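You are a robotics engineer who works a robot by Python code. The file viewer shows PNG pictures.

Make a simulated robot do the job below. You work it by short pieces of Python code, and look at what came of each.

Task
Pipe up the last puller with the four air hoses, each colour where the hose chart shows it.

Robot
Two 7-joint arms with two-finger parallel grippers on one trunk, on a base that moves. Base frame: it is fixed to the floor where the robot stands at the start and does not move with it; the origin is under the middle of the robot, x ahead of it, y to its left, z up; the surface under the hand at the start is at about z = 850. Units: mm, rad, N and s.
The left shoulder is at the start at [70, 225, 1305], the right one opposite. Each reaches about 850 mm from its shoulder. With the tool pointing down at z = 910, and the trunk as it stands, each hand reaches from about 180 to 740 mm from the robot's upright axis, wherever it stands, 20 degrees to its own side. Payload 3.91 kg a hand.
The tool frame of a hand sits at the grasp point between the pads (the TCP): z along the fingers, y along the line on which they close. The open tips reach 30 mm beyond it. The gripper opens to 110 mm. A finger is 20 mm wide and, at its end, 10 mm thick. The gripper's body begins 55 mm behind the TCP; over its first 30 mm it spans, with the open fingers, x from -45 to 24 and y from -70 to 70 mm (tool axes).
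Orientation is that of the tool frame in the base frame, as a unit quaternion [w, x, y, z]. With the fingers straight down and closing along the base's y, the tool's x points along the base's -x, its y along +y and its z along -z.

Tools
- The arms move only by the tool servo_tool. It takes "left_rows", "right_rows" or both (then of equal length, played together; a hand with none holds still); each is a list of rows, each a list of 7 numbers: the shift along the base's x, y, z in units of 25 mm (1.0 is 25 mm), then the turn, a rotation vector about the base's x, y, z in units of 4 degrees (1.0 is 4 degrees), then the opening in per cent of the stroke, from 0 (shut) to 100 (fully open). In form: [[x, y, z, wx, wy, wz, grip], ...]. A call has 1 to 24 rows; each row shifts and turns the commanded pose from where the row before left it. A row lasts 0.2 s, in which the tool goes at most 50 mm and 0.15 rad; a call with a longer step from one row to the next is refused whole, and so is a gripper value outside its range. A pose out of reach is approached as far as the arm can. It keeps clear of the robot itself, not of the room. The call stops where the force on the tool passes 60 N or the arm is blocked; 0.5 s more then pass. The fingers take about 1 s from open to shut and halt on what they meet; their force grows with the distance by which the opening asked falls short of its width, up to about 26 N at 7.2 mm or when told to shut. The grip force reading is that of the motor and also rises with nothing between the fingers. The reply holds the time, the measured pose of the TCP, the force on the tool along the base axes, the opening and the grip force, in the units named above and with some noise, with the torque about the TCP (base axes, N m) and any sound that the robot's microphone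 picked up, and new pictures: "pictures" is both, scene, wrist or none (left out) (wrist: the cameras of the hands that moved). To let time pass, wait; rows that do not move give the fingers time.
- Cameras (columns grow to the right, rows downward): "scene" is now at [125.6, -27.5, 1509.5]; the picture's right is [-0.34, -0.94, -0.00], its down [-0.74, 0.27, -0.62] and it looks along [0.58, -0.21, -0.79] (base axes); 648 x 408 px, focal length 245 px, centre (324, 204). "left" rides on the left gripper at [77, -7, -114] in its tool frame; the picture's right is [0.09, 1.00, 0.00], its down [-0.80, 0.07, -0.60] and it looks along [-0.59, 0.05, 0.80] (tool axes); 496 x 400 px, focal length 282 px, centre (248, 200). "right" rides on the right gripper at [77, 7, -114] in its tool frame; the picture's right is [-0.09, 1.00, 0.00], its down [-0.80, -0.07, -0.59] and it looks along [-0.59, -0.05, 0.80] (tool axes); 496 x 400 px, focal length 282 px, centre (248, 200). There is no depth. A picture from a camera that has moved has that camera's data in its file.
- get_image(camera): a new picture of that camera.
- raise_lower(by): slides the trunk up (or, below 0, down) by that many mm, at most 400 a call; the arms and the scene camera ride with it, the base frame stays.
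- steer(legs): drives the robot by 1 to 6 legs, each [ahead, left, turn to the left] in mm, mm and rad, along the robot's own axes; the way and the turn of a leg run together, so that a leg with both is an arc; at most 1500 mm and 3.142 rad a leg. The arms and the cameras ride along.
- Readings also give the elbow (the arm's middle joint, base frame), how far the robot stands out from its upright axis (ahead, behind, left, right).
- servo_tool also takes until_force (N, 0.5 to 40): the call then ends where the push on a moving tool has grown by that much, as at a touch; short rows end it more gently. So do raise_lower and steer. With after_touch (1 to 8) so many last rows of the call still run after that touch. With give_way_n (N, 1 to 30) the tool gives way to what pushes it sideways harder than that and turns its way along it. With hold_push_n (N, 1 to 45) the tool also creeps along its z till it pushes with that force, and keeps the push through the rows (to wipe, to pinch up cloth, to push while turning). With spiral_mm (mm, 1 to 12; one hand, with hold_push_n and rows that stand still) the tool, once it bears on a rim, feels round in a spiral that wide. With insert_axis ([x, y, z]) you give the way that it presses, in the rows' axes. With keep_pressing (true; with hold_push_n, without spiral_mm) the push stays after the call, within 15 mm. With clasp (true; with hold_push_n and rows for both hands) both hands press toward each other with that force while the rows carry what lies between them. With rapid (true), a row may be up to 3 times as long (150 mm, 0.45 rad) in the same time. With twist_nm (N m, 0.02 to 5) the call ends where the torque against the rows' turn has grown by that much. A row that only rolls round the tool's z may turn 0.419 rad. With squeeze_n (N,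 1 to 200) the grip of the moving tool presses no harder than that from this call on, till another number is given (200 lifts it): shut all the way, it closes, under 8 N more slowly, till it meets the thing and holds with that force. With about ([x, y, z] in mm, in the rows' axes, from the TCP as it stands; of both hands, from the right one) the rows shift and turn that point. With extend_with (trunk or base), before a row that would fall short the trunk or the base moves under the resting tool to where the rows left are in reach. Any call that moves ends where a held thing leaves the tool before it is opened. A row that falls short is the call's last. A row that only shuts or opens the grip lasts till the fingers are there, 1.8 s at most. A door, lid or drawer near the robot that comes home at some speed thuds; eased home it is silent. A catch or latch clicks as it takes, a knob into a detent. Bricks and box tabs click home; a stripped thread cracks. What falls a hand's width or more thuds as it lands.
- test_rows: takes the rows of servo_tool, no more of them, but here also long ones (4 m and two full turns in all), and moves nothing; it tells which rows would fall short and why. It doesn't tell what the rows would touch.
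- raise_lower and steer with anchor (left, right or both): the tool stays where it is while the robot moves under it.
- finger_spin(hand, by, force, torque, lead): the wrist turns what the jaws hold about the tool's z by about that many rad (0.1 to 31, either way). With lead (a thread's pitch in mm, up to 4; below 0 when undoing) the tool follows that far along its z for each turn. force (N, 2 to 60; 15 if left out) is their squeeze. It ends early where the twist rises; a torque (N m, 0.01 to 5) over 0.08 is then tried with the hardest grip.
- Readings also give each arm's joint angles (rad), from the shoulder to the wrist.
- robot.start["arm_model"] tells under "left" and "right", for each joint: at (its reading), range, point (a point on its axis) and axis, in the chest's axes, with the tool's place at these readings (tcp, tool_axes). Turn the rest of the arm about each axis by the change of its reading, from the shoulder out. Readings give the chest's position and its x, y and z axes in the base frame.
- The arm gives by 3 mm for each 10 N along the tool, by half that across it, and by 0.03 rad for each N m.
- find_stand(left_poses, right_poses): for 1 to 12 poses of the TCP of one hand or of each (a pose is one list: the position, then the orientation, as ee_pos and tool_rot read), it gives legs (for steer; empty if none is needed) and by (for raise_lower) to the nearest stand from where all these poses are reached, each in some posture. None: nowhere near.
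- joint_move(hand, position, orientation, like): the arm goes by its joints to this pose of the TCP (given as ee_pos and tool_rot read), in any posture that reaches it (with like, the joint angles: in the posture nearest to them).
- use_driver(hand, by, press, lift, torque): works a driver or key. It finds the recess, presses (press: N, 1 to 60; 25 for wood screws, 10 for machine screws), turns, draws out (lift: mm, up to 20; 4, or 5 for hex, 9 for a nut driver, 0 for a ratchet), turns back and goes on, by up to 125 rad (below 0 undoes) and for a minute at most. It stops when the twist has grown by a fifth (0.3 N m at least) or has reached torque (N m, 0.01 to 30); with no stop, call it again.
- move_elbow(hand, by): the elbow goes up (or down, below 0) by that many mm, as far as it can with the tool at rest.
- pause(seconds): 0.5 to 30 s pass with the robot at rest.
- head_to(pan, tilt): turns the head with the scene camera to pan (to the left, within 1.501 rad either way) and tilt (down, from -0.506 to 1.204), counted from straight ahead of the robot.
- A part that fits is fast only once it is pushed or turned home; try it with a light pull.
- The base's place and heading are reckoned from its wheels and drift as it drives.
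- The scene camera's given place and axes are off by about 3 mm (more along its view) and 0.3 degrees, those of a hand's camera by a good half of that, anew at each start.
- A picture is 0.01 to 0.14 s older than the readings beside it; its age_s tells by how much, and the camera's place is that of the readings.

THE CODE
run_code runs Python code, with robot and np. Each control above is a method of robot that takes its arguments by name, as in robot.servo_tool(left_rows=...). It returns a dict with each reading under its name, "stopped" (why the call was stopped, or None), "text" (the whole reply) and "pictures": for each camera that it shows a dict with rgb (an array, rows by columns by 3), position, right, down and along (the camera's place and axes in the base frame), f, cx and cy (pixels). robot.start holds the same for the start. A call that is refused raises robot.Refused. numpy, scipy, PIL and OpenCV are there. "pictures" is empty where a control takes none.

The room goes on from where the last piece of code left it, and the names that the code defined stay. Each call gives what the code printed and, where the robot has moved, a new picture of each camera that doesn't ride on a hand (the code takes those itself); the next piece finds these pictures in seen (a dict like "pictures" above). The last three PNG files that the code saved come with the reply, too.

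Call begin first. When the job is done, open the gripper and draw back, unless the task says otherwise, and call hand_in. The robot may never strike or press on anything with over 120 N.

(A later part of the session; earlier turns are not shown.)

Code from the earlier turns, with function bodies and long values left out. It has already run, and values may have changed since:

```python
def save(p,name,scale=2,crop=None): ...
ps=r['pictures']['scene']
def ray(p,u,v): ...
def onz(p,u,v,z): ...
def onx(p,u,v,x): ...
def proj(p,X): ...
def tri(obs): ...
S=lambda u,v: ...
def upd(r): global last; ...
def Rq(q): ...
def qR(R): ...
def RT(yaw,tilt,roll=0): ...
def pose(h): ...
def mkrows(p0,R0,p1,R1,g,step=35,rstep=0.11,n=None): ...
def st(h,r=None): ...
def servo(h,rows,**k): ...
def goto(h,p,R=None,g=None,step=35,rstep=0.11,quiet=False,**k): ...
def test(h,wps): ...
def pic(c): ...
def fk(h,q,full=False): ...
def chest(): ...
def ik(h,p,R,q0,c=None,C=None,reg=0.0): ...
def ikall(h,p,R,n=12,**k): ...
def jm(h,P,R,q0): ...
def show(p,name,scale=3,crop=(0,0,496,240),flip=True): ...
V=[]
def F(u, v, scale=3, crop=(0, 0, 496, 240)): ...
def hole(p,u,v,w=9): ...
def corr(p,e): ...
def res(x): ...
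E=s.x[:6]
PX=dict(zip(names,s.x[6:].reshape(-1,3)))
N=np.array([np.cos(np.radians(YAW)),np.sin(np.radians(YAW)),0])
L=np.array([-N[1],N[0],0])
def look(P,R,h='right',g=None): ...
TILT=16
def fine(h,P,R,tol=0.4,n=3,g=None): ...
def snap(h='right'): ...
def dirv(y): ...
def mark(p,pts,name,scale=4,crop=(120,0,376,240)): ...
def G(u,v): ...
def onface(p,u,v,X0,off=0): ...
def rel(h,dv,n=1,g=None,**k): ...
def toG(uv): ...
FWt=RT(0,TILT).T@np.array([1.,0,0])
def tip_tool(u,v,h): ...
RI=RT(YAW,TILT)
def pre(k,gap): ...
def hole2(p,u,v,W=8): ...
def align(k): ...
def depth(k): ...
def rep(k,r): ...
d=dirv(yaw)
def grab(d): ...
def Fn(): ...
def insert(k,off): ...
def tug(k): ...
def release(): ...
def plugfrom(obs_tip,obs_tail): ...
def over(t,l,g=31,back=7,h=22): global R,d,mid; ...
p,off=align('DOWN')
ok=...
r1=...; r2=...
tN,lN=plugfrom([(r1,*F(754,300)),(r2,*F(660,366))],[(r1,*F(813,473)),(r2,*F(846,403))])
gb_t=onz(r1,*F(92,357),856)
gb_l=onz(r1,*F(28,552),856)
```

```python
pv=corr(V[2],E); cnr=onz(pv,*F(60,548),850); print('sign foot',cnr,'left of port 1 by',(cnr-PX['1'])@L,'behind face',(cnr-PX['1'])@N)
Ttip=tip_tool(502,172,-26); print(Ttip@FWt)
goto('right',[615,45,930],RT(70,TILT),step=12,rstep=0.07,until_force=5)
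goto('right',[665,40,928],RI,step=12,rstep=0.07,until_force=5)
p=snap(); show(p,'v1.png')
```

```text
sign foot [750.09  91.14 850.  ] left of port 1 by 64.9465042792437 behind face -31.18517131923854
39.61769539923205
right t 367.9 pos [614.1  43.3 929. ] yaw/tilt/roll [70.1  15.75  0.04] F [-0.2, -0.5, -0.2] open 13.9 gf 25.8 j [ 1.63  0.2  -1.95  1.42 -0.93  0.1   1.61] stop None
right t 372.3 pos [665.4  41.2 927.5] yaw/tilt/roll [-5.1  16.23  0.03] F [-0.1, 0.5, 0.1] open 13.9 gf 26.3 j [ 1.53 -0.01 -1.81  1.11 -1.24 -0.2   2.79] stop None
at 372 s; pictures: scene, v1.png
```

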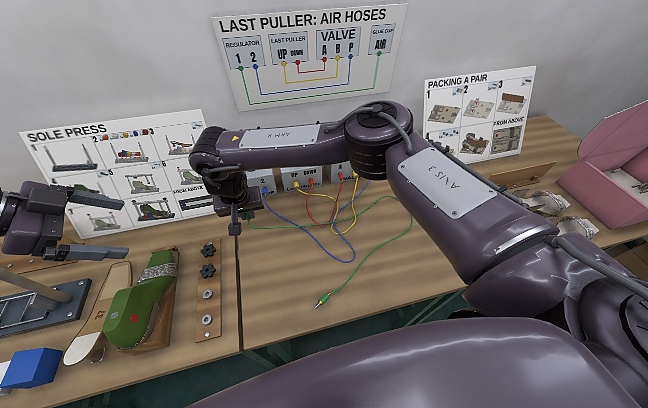

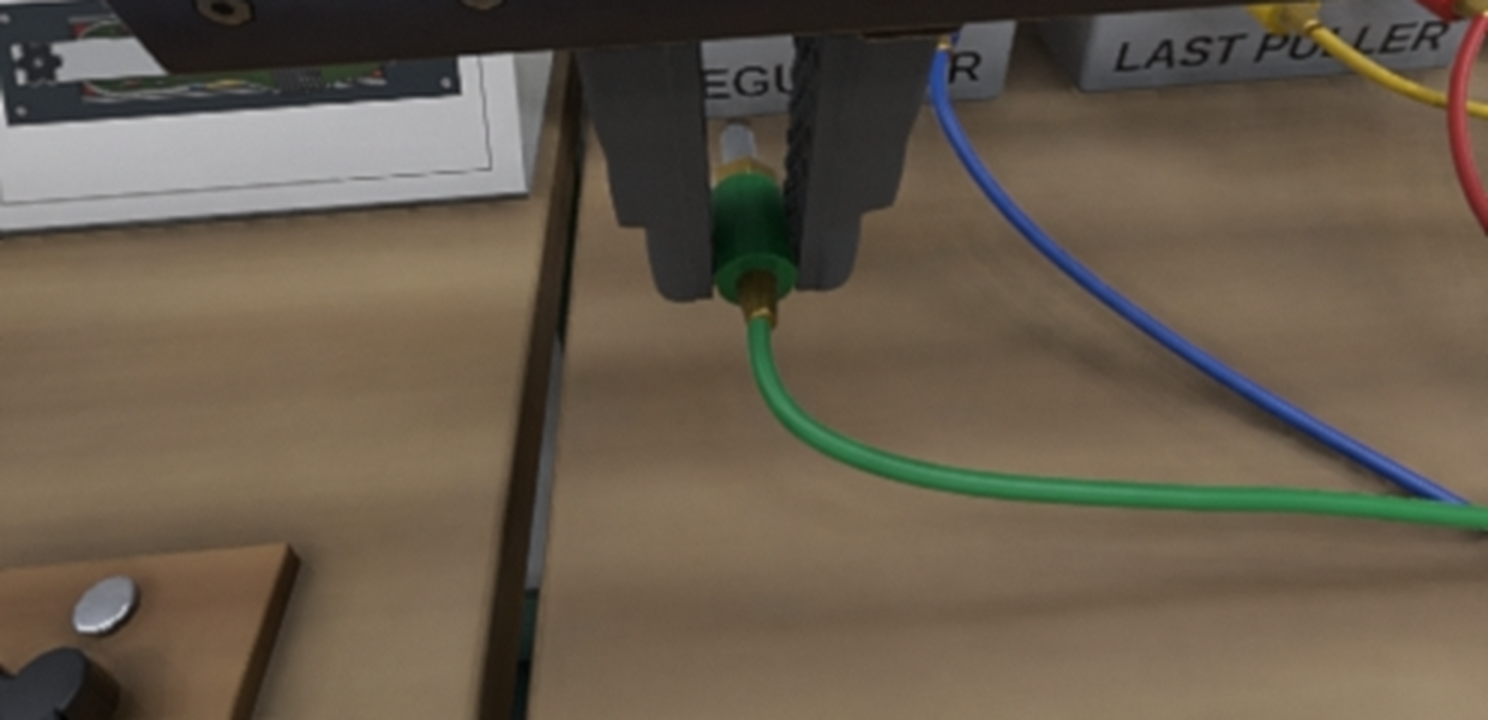

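```python
def onL(p,u,v,off):
    o,dd=ray(p,u,v); return o+dd*((PX['1']+off*L-o)@L)/(dd@L)
def bl(X): return np.array([(X-PX['1'])@N,(X-PX['1'])@L,X[2]])
print('foot',bl(onz(p,*F(526,195),850)))
sc=seen['scene']; save(sc,'v0.png',6,(150,90,300,250))
print('top by scene',bl(onL(sc,201,108,65)))
print('edge by wrist',bl(onL(pv,*F(128,75),65)),bl(onL(pv,*F(100,300),65)))
print('top tri',bl(tri([(ps,203.5,105),(sc,201,108)])[0]))
Tf=pre('1',-17.5)
for X in([-45,0,-55],[-45,0,-85],[-45,0,-115],[-45,0,-150]): print(X,bl(Tf+RI@np.array(X)))
lp=pic('left'); show(lp,'v2.png')
```

```text
foot [-27.99  66.94 850.  ]
top by scene [ 115.98   65.   1119.97]
edge by wrist [ 28.2   65.   955.81] [ -0.95  65.   900.53]
top tri [ 294.25  107.4  1024.41]
[-45, 0, -55] [  5.98   1.3  985.47]
[-45, 0, -85] [  -2.29    1.3  1014.31]
[-45, 0, -115] [ -10.56    1.3  1043.15]
[-45, 0, -150] [ -20.21    1.3  1076.79]
at 372 s; pictures: v0.png, v2.png
```

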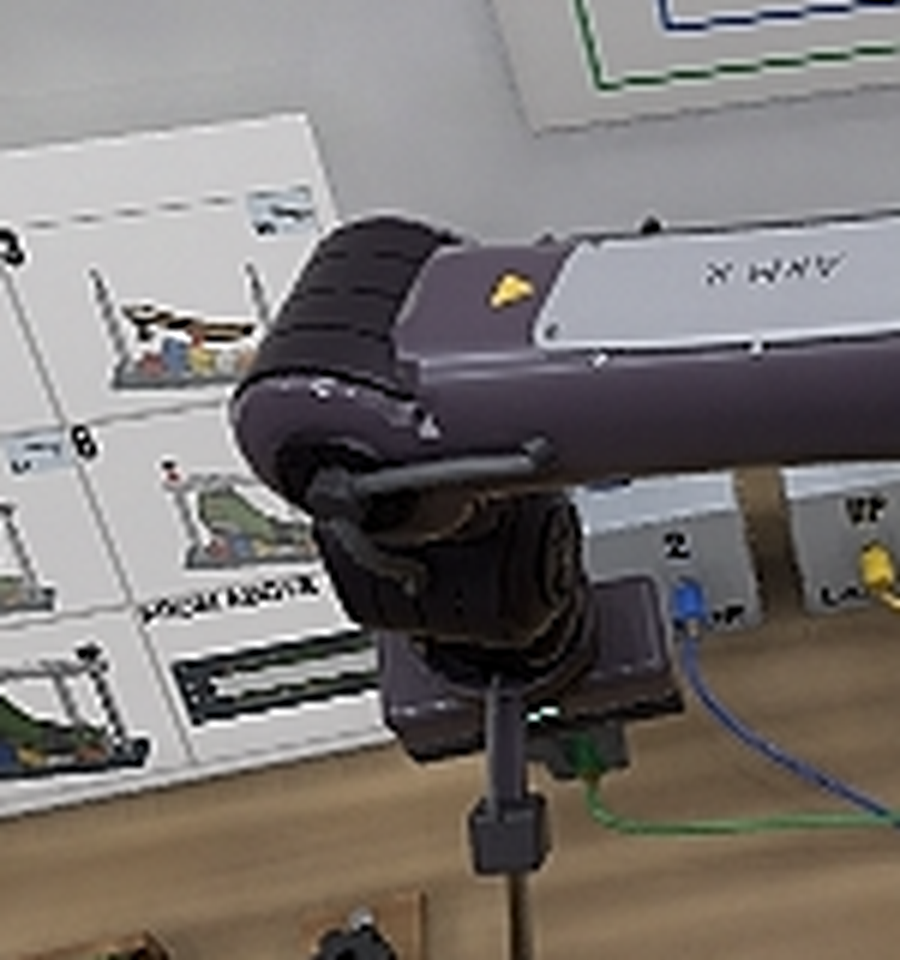

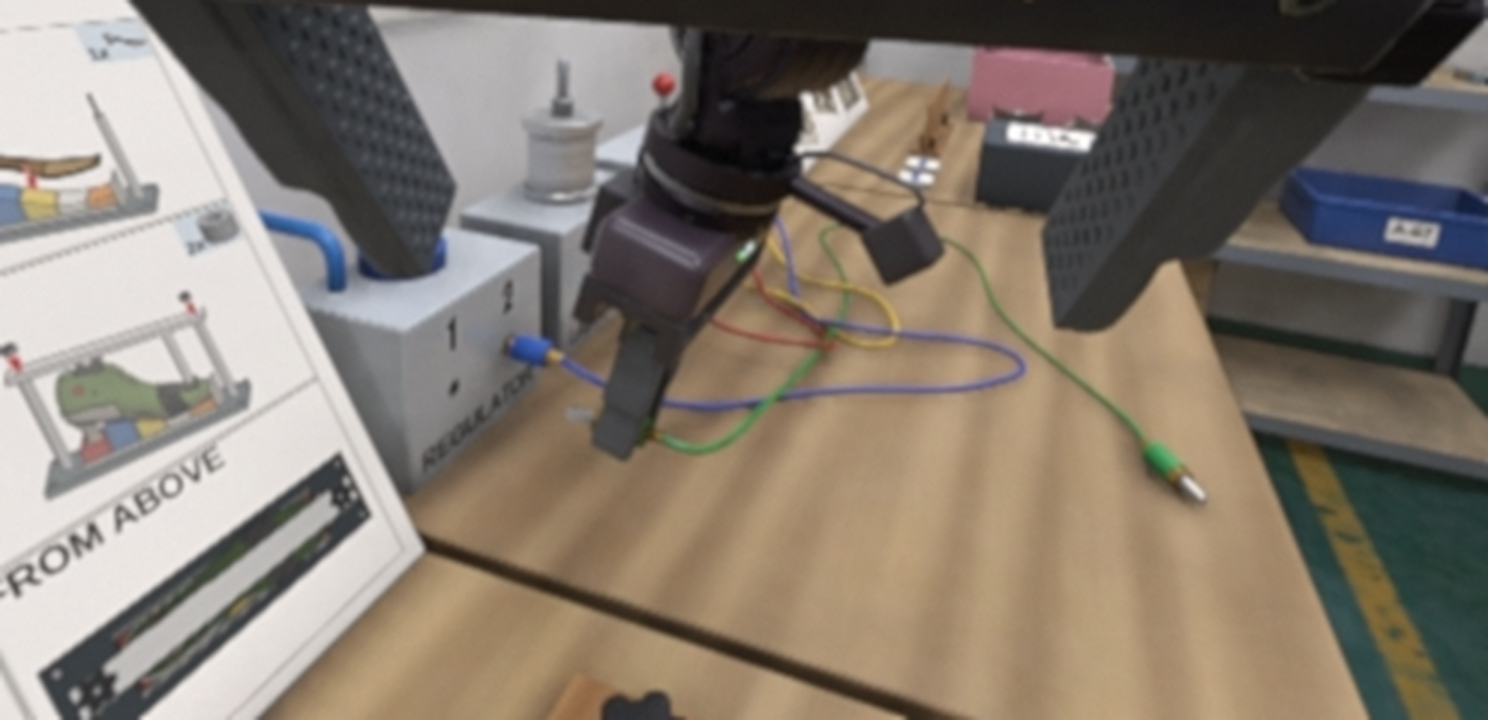

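```python
goto('right',pre('1',24),RI,step=12,until_force=5)
fine('right',pre('1',14),RI,tol=1,n=2); st('right')
p,off=align('1'); mark(p,[PX['1']],'v0.png')
```

```text
right t 374.7 pos [714.1  30.  919.6] yaw/tilt/roll [-5.08 16.23 -0.09] F [0.9, 0.3, 0.5] open 13.9 gf 25.7 j [ 1.51 -0.08 -1.84  0.85 -1.19 -0.13  2.62] stop None
right t 377.4 pos [720.5  28.9 921. ] yaw/tilt/roll [-5.09 15.76  0.01] F [0.4, 0.0, 0.1] open 13.9 gf 25.7 j [ 1.5  -0.1  -1.84  0.79 -1.19 -0.1   2.58] stop None
hole G [488.04 117.94] area 72.6 gap 15.6 left 1.25 up -0.25
at 377 s; pictures: scene, v0.png
```

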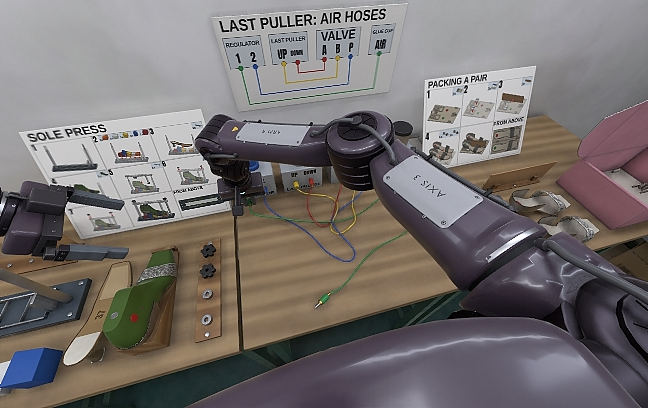

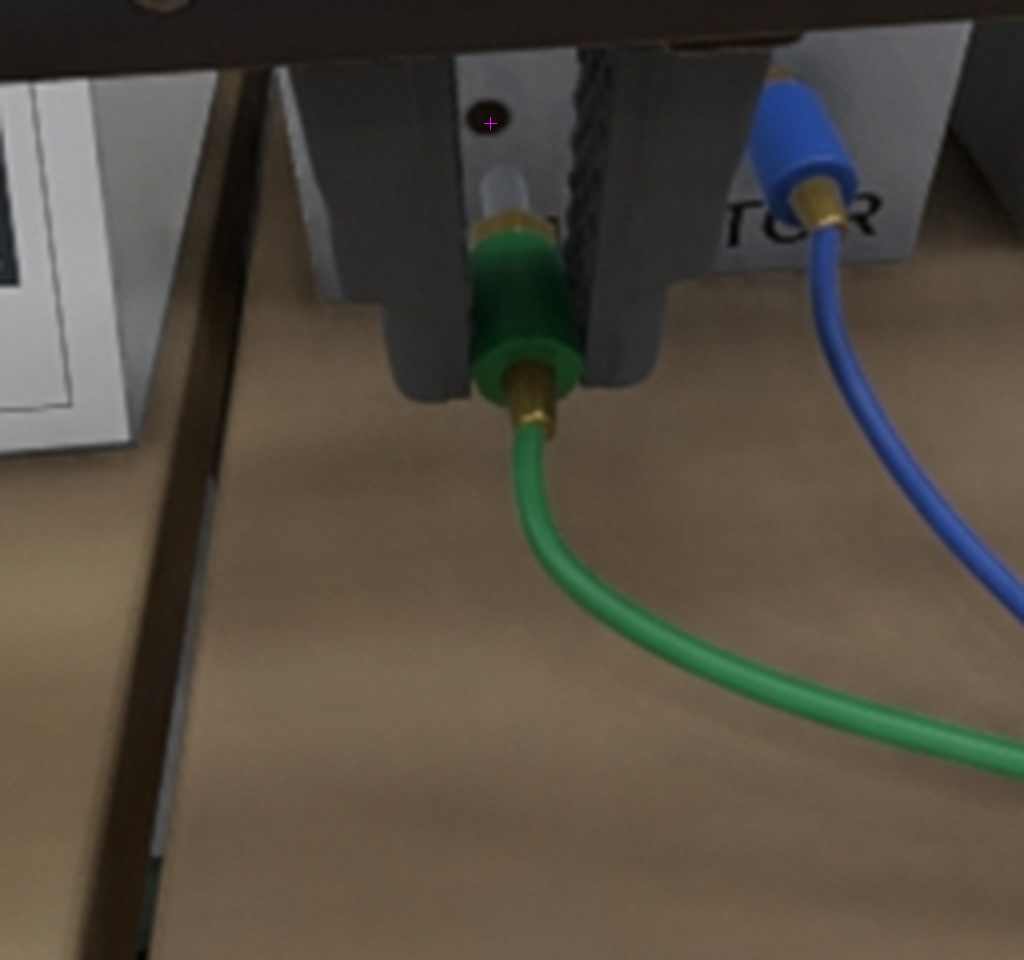

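```python
ok=insert('1',off)
if ok: ok=tug('1')
p=snap(); mark(p,[],'v0.png')
if ok:
    release()
    goto('right',[600,-30,975],RT(30,12),g=100)
    print(test('right',[([420,-100,960],RT(60,8)),([410,-100,960],RT(115,8)),([402,-100,882],RT(115,TILT))]))
    r2=look([410,-95,960],RT(60,8)); show(r2,'v2.png'); st('right')
    r1=look([405,-105,960],RT(115,8)); show(r1,'v1.png'); st('right')
```

```text
hole G [498.42 143.41] area 78.2 gap 8.4 left -0.02 up -0.45
depth -5.9 left 2.0 up 0.2 | Fn -0.4 Fl -0.6 Fz 0.5 M [-0.03, 0.03, 0.01] open 13.9  []
depth -2.5 left 1.1 up -0.5 | Fn 0.4 Fl -1.2 Fz 0.2 M [-0.03, 0.0, 0.02] open 13.9  []
depth 1.2 left 1.4 up 0.5 | Fn 1.1 Fl -1.1 Fz -0.7 M [-0.04, -0.02, 0.01] open 13.9  []
depth 4.3 left 1.3 up 1.0 | Fn -0.1 Fl -1.9 Fz -1.7 M [-0.03, 0.07, 0.0] open 13.9  []
depth 5.8 left 0.5 up -1.5 | Fn -2.0 Fl -1.7 Fz -3.0 M [-0.02, 0.16, -0.04] open 13.8  []
depth 9.7 left 0.8 up -0.3 | Fn -3.2 Fl -2.4 Fz 0.1 M [-0.05, 0.11, -0.07] open 13.8  []
depth 12.2 left 0.2 up -1.3 | Fn -2.8 Fl -2.1 Fz -0.3 M [-0.02, 0.14, -0.02] open 13.8  []
depth 11.0 left 0.8 up -0.9 | Fn -4.8 Fl -3.5 Fz -2.6 M [-0.09, 0.17, -0.11] open 13.8  []
depth 11.2 left 0.9 up -0.9 | Fn -5.0 Fl -3.8 Fz -0.7 M [-0.09, 0.17, -0.12] open 13.8  []
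depth 12.6 left -0.2 up -0.7 | Fn -9.2 Fl -6.2 Fz 0.3 M [-0.14, 0.21, -0.2] open 13.8  []
depth 12.9 left -0.4 up -0.7 | Fn -11.7 Fl -5.0 Fz 0.5 M [-0.09, 0.3, -0.15] open 13.8  []
depth 14.0 left 1.1 up -1.0 | Fn -11.8 Fl -5.1 Fz 0.2 M [-0.07, 0.29, -0.14] open 13.8  []
depth 18.2 left 1.4 up 0.0 | Fn -9.1 Fl -5.6 Fz -0.6 M [-0.09, 0.2, -0.17] open 13.8  ['heard: snap']
depth 18.7 left 1.3 up -0.1 | Fn -8.4 Fl -5.0 Fz 0.0 M [-0.06, 0.22, -0.16] open 13.8  []
depth 18.9 left 0.6 up -1.1 | Fn -15.2 Fl -6.8 Fz 2.4 M [-0.1, 0.22, -0.13] open 13.8  []
snap True
depth 18.2 left 0.6 up -2.0 | Fn 4.7 Fl -3.6 Fz -1.3 M [-0.09, -0.05, -0.1] open 13.8  []
depth 18.1 left 0.6 up -2.0 | Fn -0.1 Fl -4.3 Fz -2.2 M [-0.11, 0.08, -0.13] open 13.8  []
holds True
right t 401.2 pos [745.   30.  963.2] yaw/tilt/roll [-5.11 15.75  0.13] F [0.4, 0.1, -0.1] open 31.5 gf 0.1 j [ 1.61 -0.19 -1.97  0.67 -1.18  0.11  2.58] stop None
right t 403.6 pos [597.9 -29.3 976. ] yaw/tilt/roll [29.73 12.23 -0.04] F [1.5, -0.7, 0.5] open 109.7 gf 0.1 j [ 1.75  0.37 -1.91  1.69 -1.13 -0.03  2.37] stop None
every row is in reach
right t 406.6 pos [409.4 -97.5 961.5] yaw/tilt/roll [60.29  7.69 -0.22] F [-0.2, 1.0, -0.4] open 109.7 gf 0.1 j [ 1.82  0.68 -1.98  2.38 -1.14 -0.13  2.16] stop None
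right t 409.5 pos [ 405.9 -102.2  960.1] yaw/tilt/roll [114.95   8.22   0.34] F [-0.4, -0.1, -1.0] open 109.7 gf 0.1 j [ 1.86  0.69 -2.05  2.32 -1.08  0.03  1.13] stop None
at 410 s; pictures: scene, v0.png, v2.png, v1.png
```

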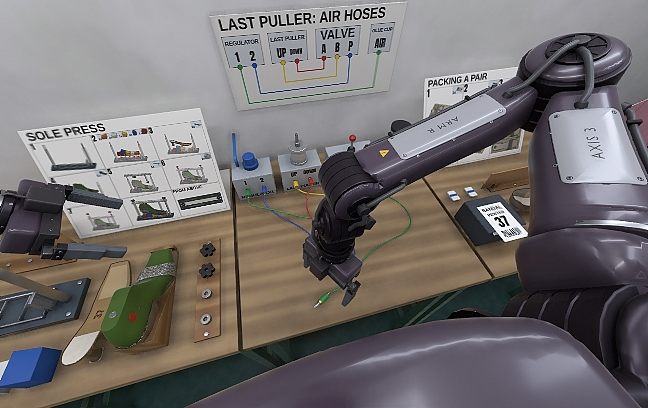

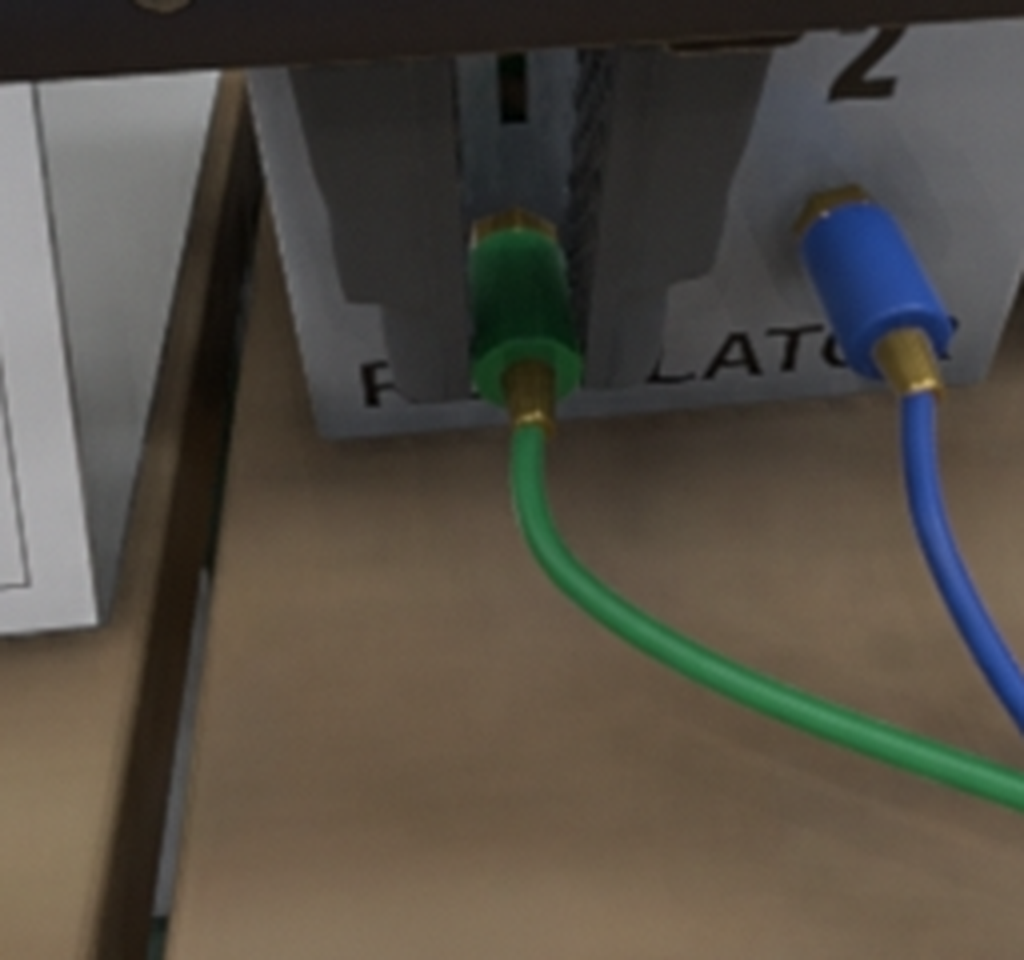

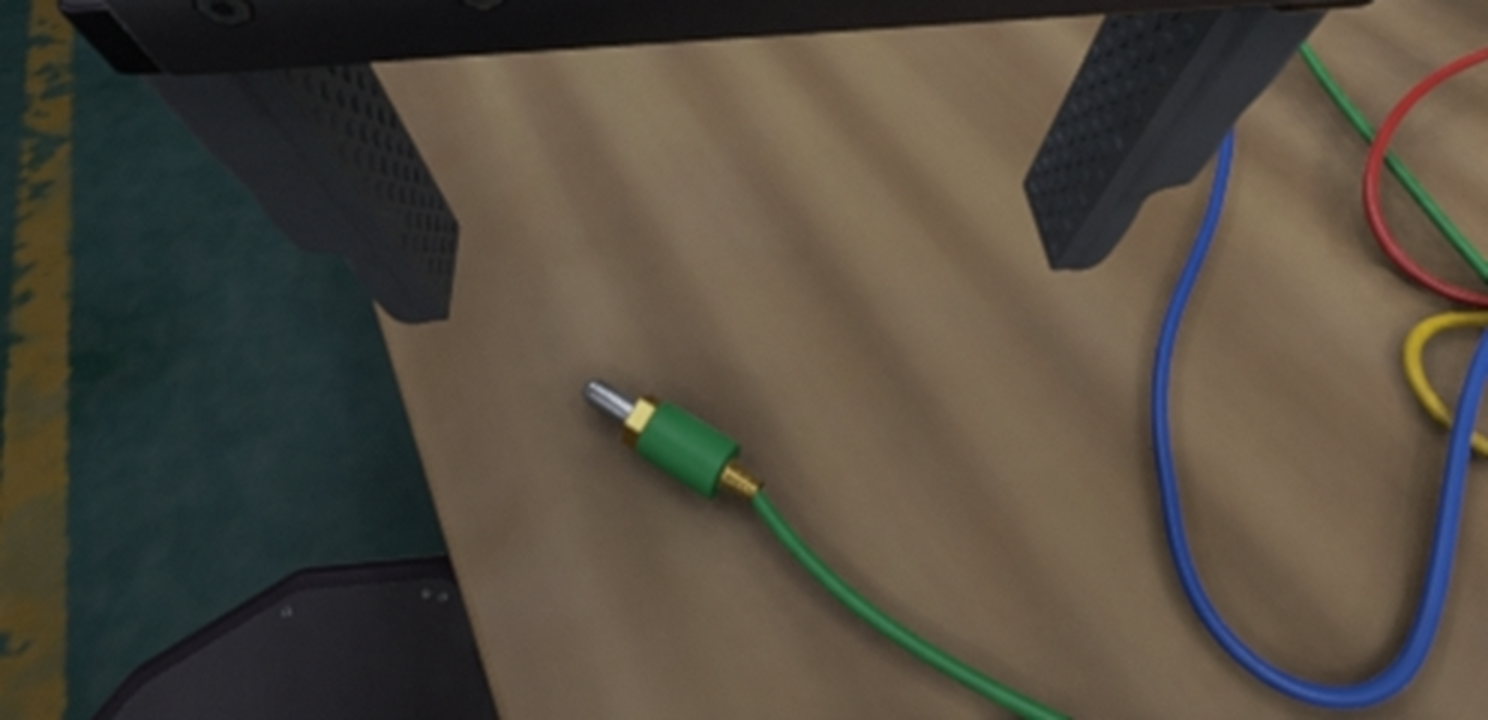

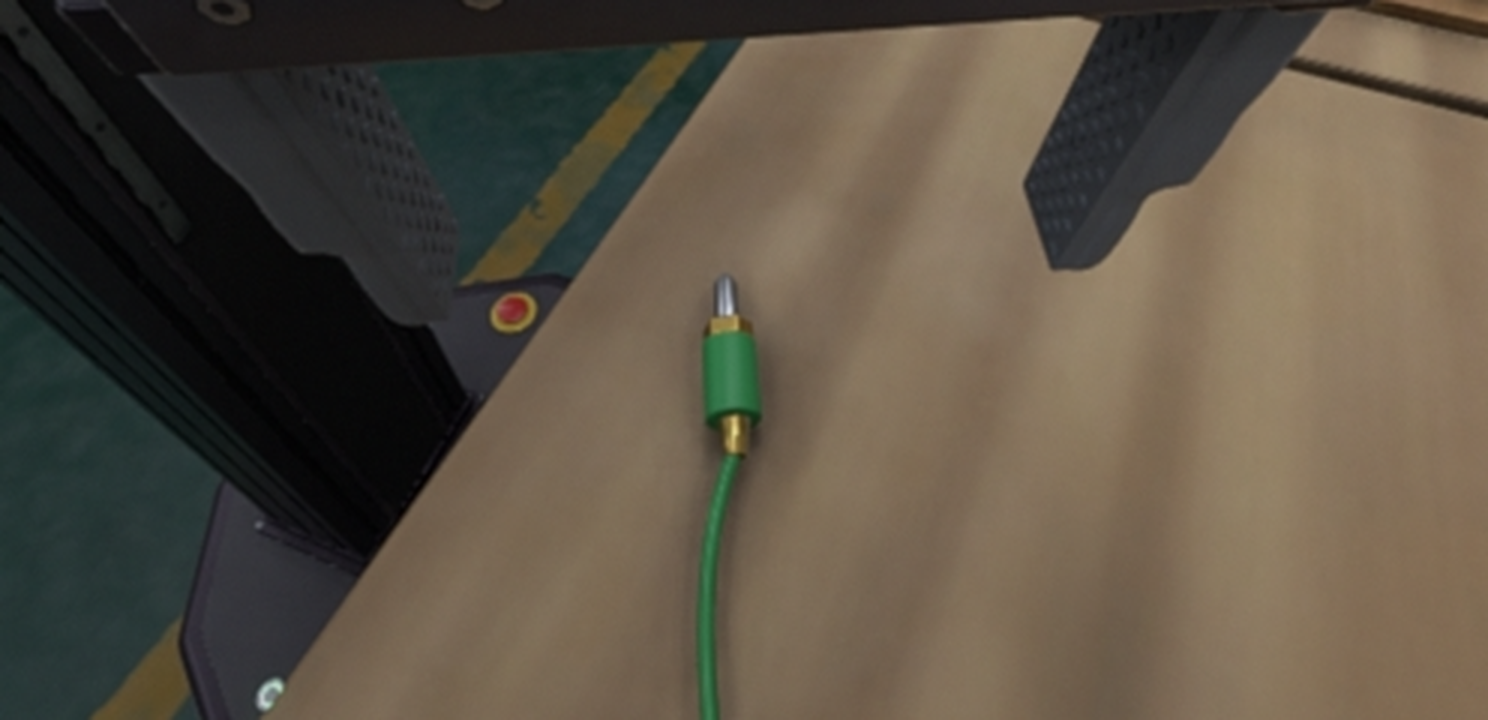

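```python
tN,lN=plugfrom([(r1,*F(725,275)),(r2,*F(586,387))],[(r1,*F(736,454)),(r2,*F(759,491))])
p=over(tN,lN,g=29,back=7.5)
```

```text
tip [381.57 -61.4  857.  ] [array([ 0.7, -1.2]), array([0.5, 1.6])] tail [ 402.77 -109.31  858.78] [array([ 0.9, -1.5]), array([0.6, 1.7])] len 52.4 yaw 113.9 pitch -1.9
right t 413.7 pos [396.5 -98.  903.9] yaw/tilt/roll [113.8   16.03   0.03] F [-0.2, -0.7, 0.1] open 31.6 gf 0.1 j [ 1.71  0.77 -2.15  2.25 -0.89 -0.06  0.96] stop None
at 414 s; pictures: scene, v0.png
```

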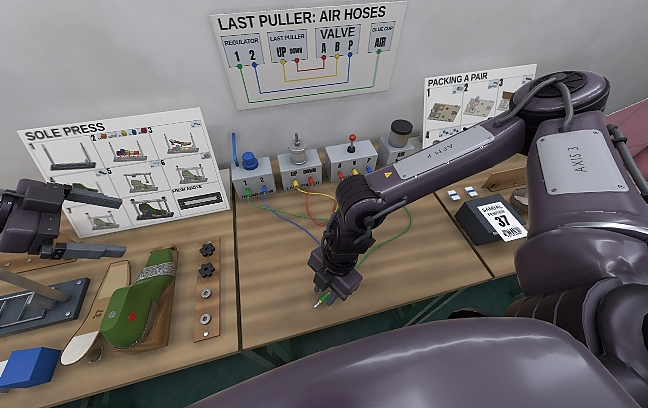

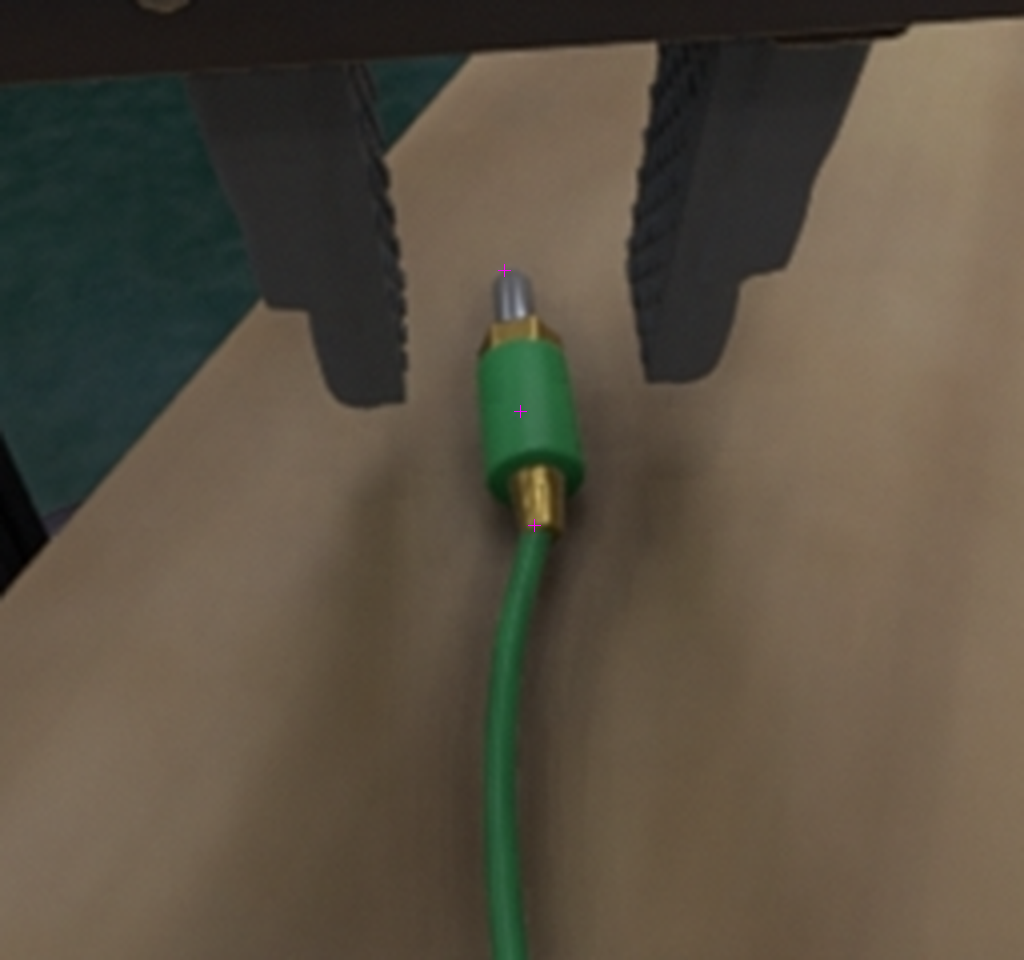

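```python
g1,g2=grab(d)
print(test('right',[([480,-260,965],RT(60,TILT)),([600,-440,955],RT(10,TILT)),([670,-484,920],RI),([710,-487,920],RI)]))
```

```text
right t 416.6 pos [396.5 -96.5 881.5] yaw/tilt/roll [113.75  15.95  -0.03] F [0.9, -0.5, 1.4] open 31.5 gf 0.1 j [ 1.64  0.74 -2.17  2.2  -0.85 -0.1   0.92] stop stopped in row 8 (right hand): the force on the tool changed by as much as was asked; the commanded pose now lies on the row's line, as far along as the tool got
right t 417.9 pos [396.1 -96.3 881.5] yaw/tilt/roll [113.66  16.    -0.11] F [-0.3, -0.7, 0.8] open 13.5 gf 25.6 j [ 1.64  0.74 -2.17  2.2  -0.85 -0.1   0.92] stop None
right t 419.7 pos [ 399.7 -102.9  926.3] yaw/tilt/roll [113.66  16.    -0.11] F [1.1, 0.2, -0.2] open 13.5 gf 25.9 j [ 1.75  0.81 -2.1   2.29 -0.95 -0.01  0.97] stop None
every row is in reach
at 420 s; pictures: scene, v1.png, v2.png
```

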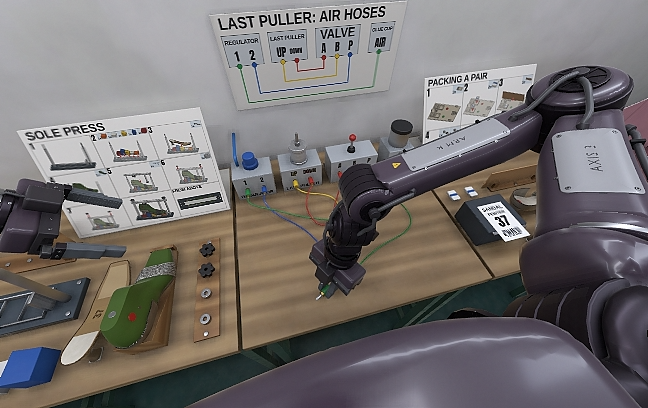

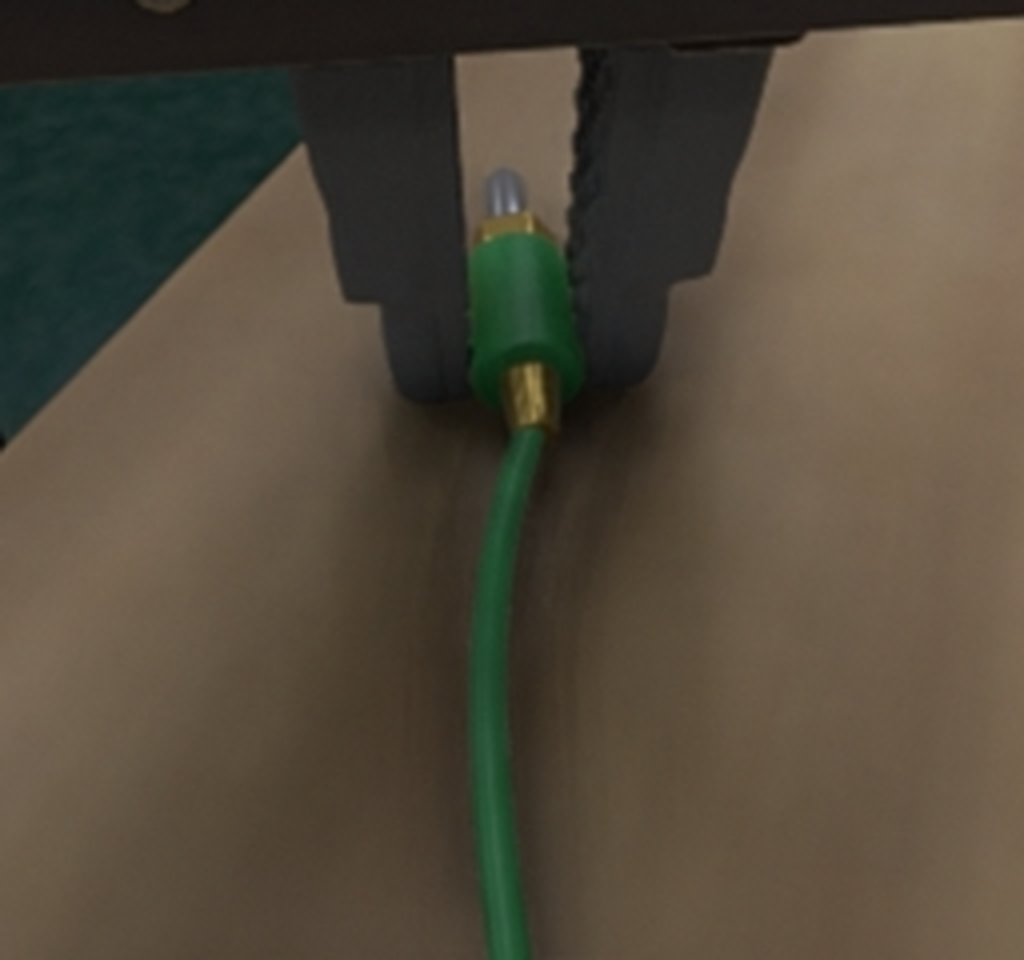

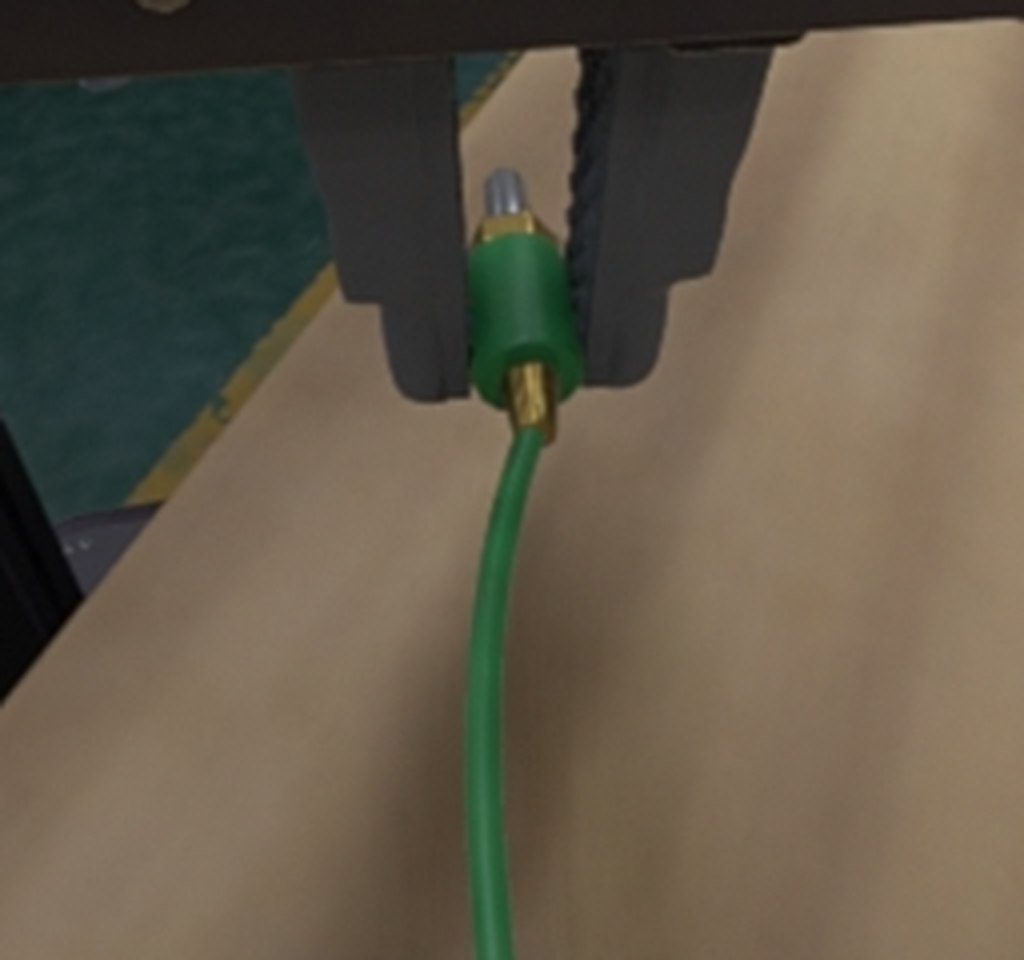

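```python
Ttip=tip_tool(504,175,-26); print(Ttip@FWt)
goto('right',[500,-230,965],RT(45,TILT),step=12,rstep=0.07,until_force=5)
s1=pic('scene'); save(s1,'v1.png',4,(220,130,480,320))
goto('right',[600,-400,955],RI,step=12,rstep=0.07,until_force=5)
pv=corr(V[0],E); cnr=onz(pv,*F(1337,440),850); print('right sign foot',(cnr-PX['AIR'])@L,(cnr-PX['AIR'])@N)
```

```text
38.8018223534559
right t 426.8 pos [ 498.  -229.5  967.2] yaw/tilt/roll [45.36 15.97  0.05] F [0.1, 0.2, -0.7] open 13.5 gf 26.5 j [ 1.84  1.24 -2.05  2.22 -1.06 -0.1   1.7 ] stop None
right t 435.4 pos [ 601.  -399.5  956.2] yaw/tilt/roll [-5.21 15.89  0.03] F [0.4, 0.5, -0.3] open 13.5 gf 25.5 j [ 1.79  1.26 -2.02  1.73 -1.08 -0.12  2.11] stop None
right sign foot -89.66979441543647 -28.05091936894996
at 435 s; pictures: scene, v1.png
```

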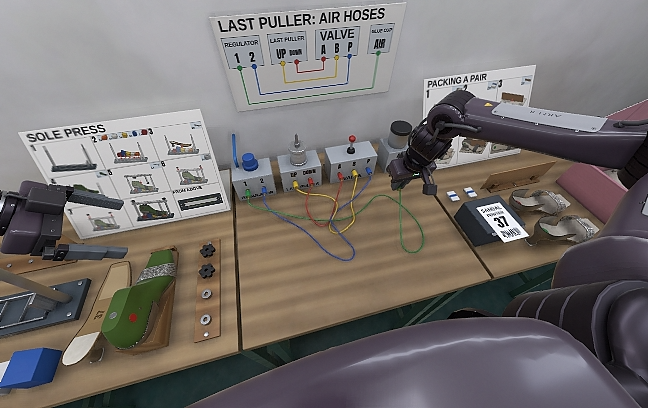

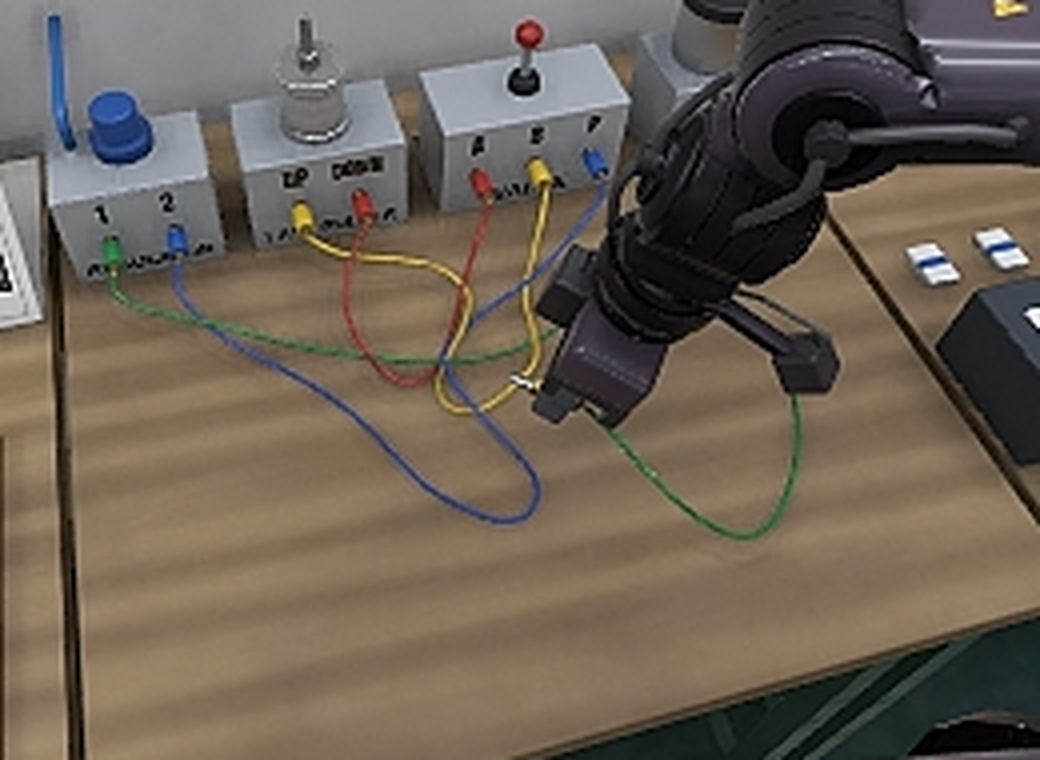

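```python
goto('right',pre('AIR',26),RI,step=12,until_force=5)
fine('right',pre('AIR',14),RI,tol=1,n=2); st('right')
p,off=align('AIR'); mark(p,[PX['AIR']],'v0.png')
```

```text
right t 440.8 pos [ 666.1 -482.3  919.9] yaw/tilt/roll [-5.08 16.12 -0.09] F [0.6, -0.9, 0.7] open 13.5 gf 25.6 j [ 1.65  1.09 -2.03  1.25 -0.94  0.07  1.87] stop None
right t 443.0 pos [ 677.7 -483.3  919.7] yaw/tilt/roll [-5.11 15.64  0.12] F [-0.3, -0.4, -0.4] open 13.5 gf 25.5 j [ 1.64  1.04 -2.02  1.18 -0.95  0.1   1.86] stop None
hole G [497.13 124.32] area 76.9 gap 13.3 left 0.13 up 0.54
at 443 s; pictures: scene, v0.png
```

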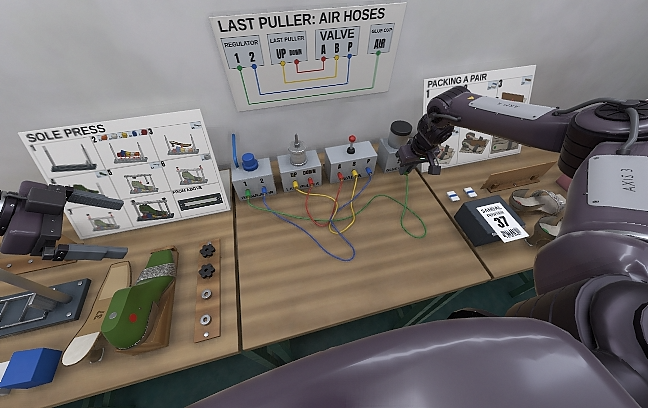

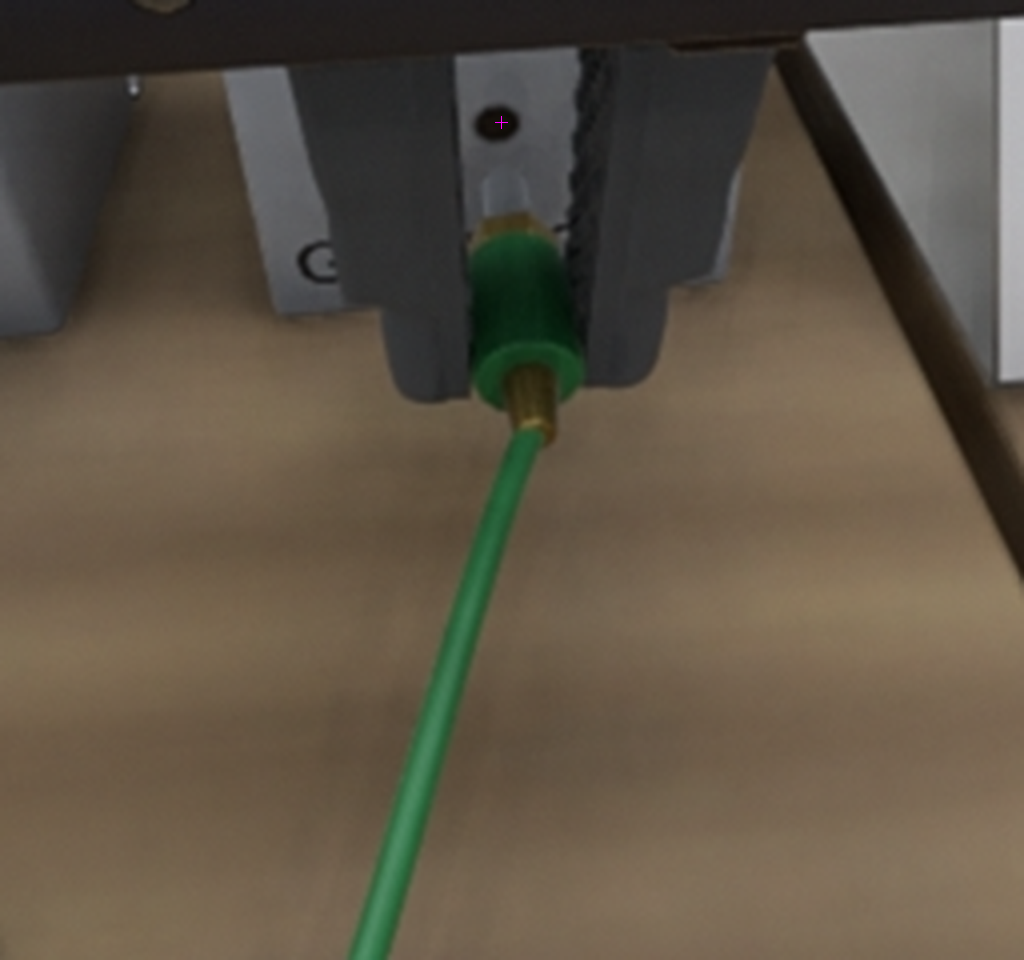

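```python
ok=insert('AIR',off)
if ok: ok=tug('AIR')
if ok:
    release()
    goto('right',[650,-470,1000],RI,g=100)
    for i,(k,dy) in enumerate((('P',-30),('DOWN',-20),('2',0))):
        P=PX[k]-45*N+dy*L; P[2]=1000
        p=look(P,RT(-5,10)); show(p,f'v{i}.png'); st('right')
```

```text
hole G [495.81 148.28] area 77.2 gap 8.1 left 0.77 up -0.59
depth -5.7 left 0.1 up -1.6 | Fn -0.6 Fl 0.2 Fz -0.8 M [-0.02, -0.01, -0.01] open 13.5  []
depth -1.2 left 0.2 up -1.4 | Fn -0.0 Fl 0.4 Fz -0.3 M [-0.04, 0.03, -0.01] open 13.5  []
depth 0.4 left -0.6 up -0.2 | Fn -0.5 Fl -0.3 Fz -0.7 M [0.03, 0.01, 0.02] open 13.5  []
depth 3.5 left -0.3 up -1.1 | Fn -0.2 Fl -0.6 Fz -0.4 M [0.01, 0.03, 0.0] open 13.5  []
depth 6.0 left -0.7 up -1.3 | Fn -0.9 Fl 0.9 Fz -2.3 M [0.02, 0.07, 0.05] open 13.5  []
depth 6.4 left 0.8 up -1.6 | Fn -3.8 Fl 1.1 Fz -0.7 M [0.02, 0.13, 0.01] open 13.5  []
depth 10.1 left -0.3 up -1.2 | Fn -2.4 Fl 0.2 Fz -0.2 M [0.0, 0.09, 0.05] open 13.5  []
depth 10.6 left -0.4 up -1.2 | Fn -2.4 Fl 1.0 Fz 0.8 M [0.0, 0.04, 0.03] open 13.5  []
depth 11.6 left -0.2 up -2.3 | Fn -4.3 Fl 0.8 Fz 0.8 M [-0.01, 0.09, 0.01] open 13.5  []
depth 12.8 left -0.9 up -1.3 | Fn -6.6 Fl 2.3 Fz -0.1 M [0.05, 0.13, 0.04] open 13.5  []
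depth 12.0 left -0.4 up -0.7 | Fn -8.8 Fl 3.0 Fz 1.2 M [0.1, 0.17, 0.08] open 13.5  []
depth 12.3 left -0.4 up -0.6 | Fn -10.1 Fl 1.3 Fz 1.4 M [0.04, 0.2, 0.03] open 13.5  []
depth 13.6 left -0.5 up -1.9 | Fn -11.7 Fl 0.6 Fz 0.3 M [0.01, 0.21, -0.03] open 13.5  []
depth 18.2 left 0.4 up -0.6 | Fn -10.0 Fl 0.5 Fz -1.0 M [0.03, 0.18, 0.03] open 13.5  ['heard: snap']
depth 18.2 left 0.5 up -0.6 | Fn -10.4 Fl 0.7 Fz -1.8 M [0.01, 0.14, 0.03] open 13.5  []
snap True
depth 18.3 left 0.6 up -0.5 | Fn 5.1 Fl -2.7 Fz -1.2 M [-0.11, -0.02, -0.13] open 13.5  []
depth 18.2 left 0.6 up -0.6 | Fn -3.9 Fl -0.1 Fz -1.7 M [0.03, 0.12, -0.03] open 13.5  []
holds True
right t 463.7 pos [ 699.1 -484.9  965.7] yaw/tilt/roll [-5.33 15.53  0.03] F [-0.8, -0.8, 0.3] open 32.0 gf 0.1 j [ 1.75  0.98 -2.07  1.1  -1.03  0.18  1.85] stop None
right t 465.1 pos [ 649.7 -472.   997.5] yaw/tilt/roll [-4.85 16.12 -0.12] F [0.5, 0.2, -0.6] open 109.9 gf 0.1 j [ 1.87  1.18 -2.03  1.41 -1.14  0.05  1.9 ] stop None
right t 467.4 pos [ 695.1 -397.5 1000. ] yaw/tilt/roll [-4.84 10.45  0.1 ] F [-1.0, -0.1, 0.2] open 109.9 gf 0.1 j [ 1.8   0.89 -2.    1.23 -1.22  0.15  2.02] stop None
right t 469.9 pos [ 710.2 -191.  1000.1] yaw/tilt/roll [-5.18  9.88 -0.01] F [-0.4, 0.5, -0.8] open 109.9 gf 0.0 j [ 1.76  0.51 -1.91  1.28 -1.27  0.09  2.45] stop None
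right t 472.8 pos [729.2 -19.7 998.4] yaw/tilt/roll [-5.18  9.77 -0.02] F [0.8, 1.2, 0.3] open 109.9 gf 0.1 j [ 1.7  -0.01 -1.9   0.86 -1.3   0.17  2.56] stop None
at 473 s; pictures: scene, v0.png, v1.png, v2.png
```

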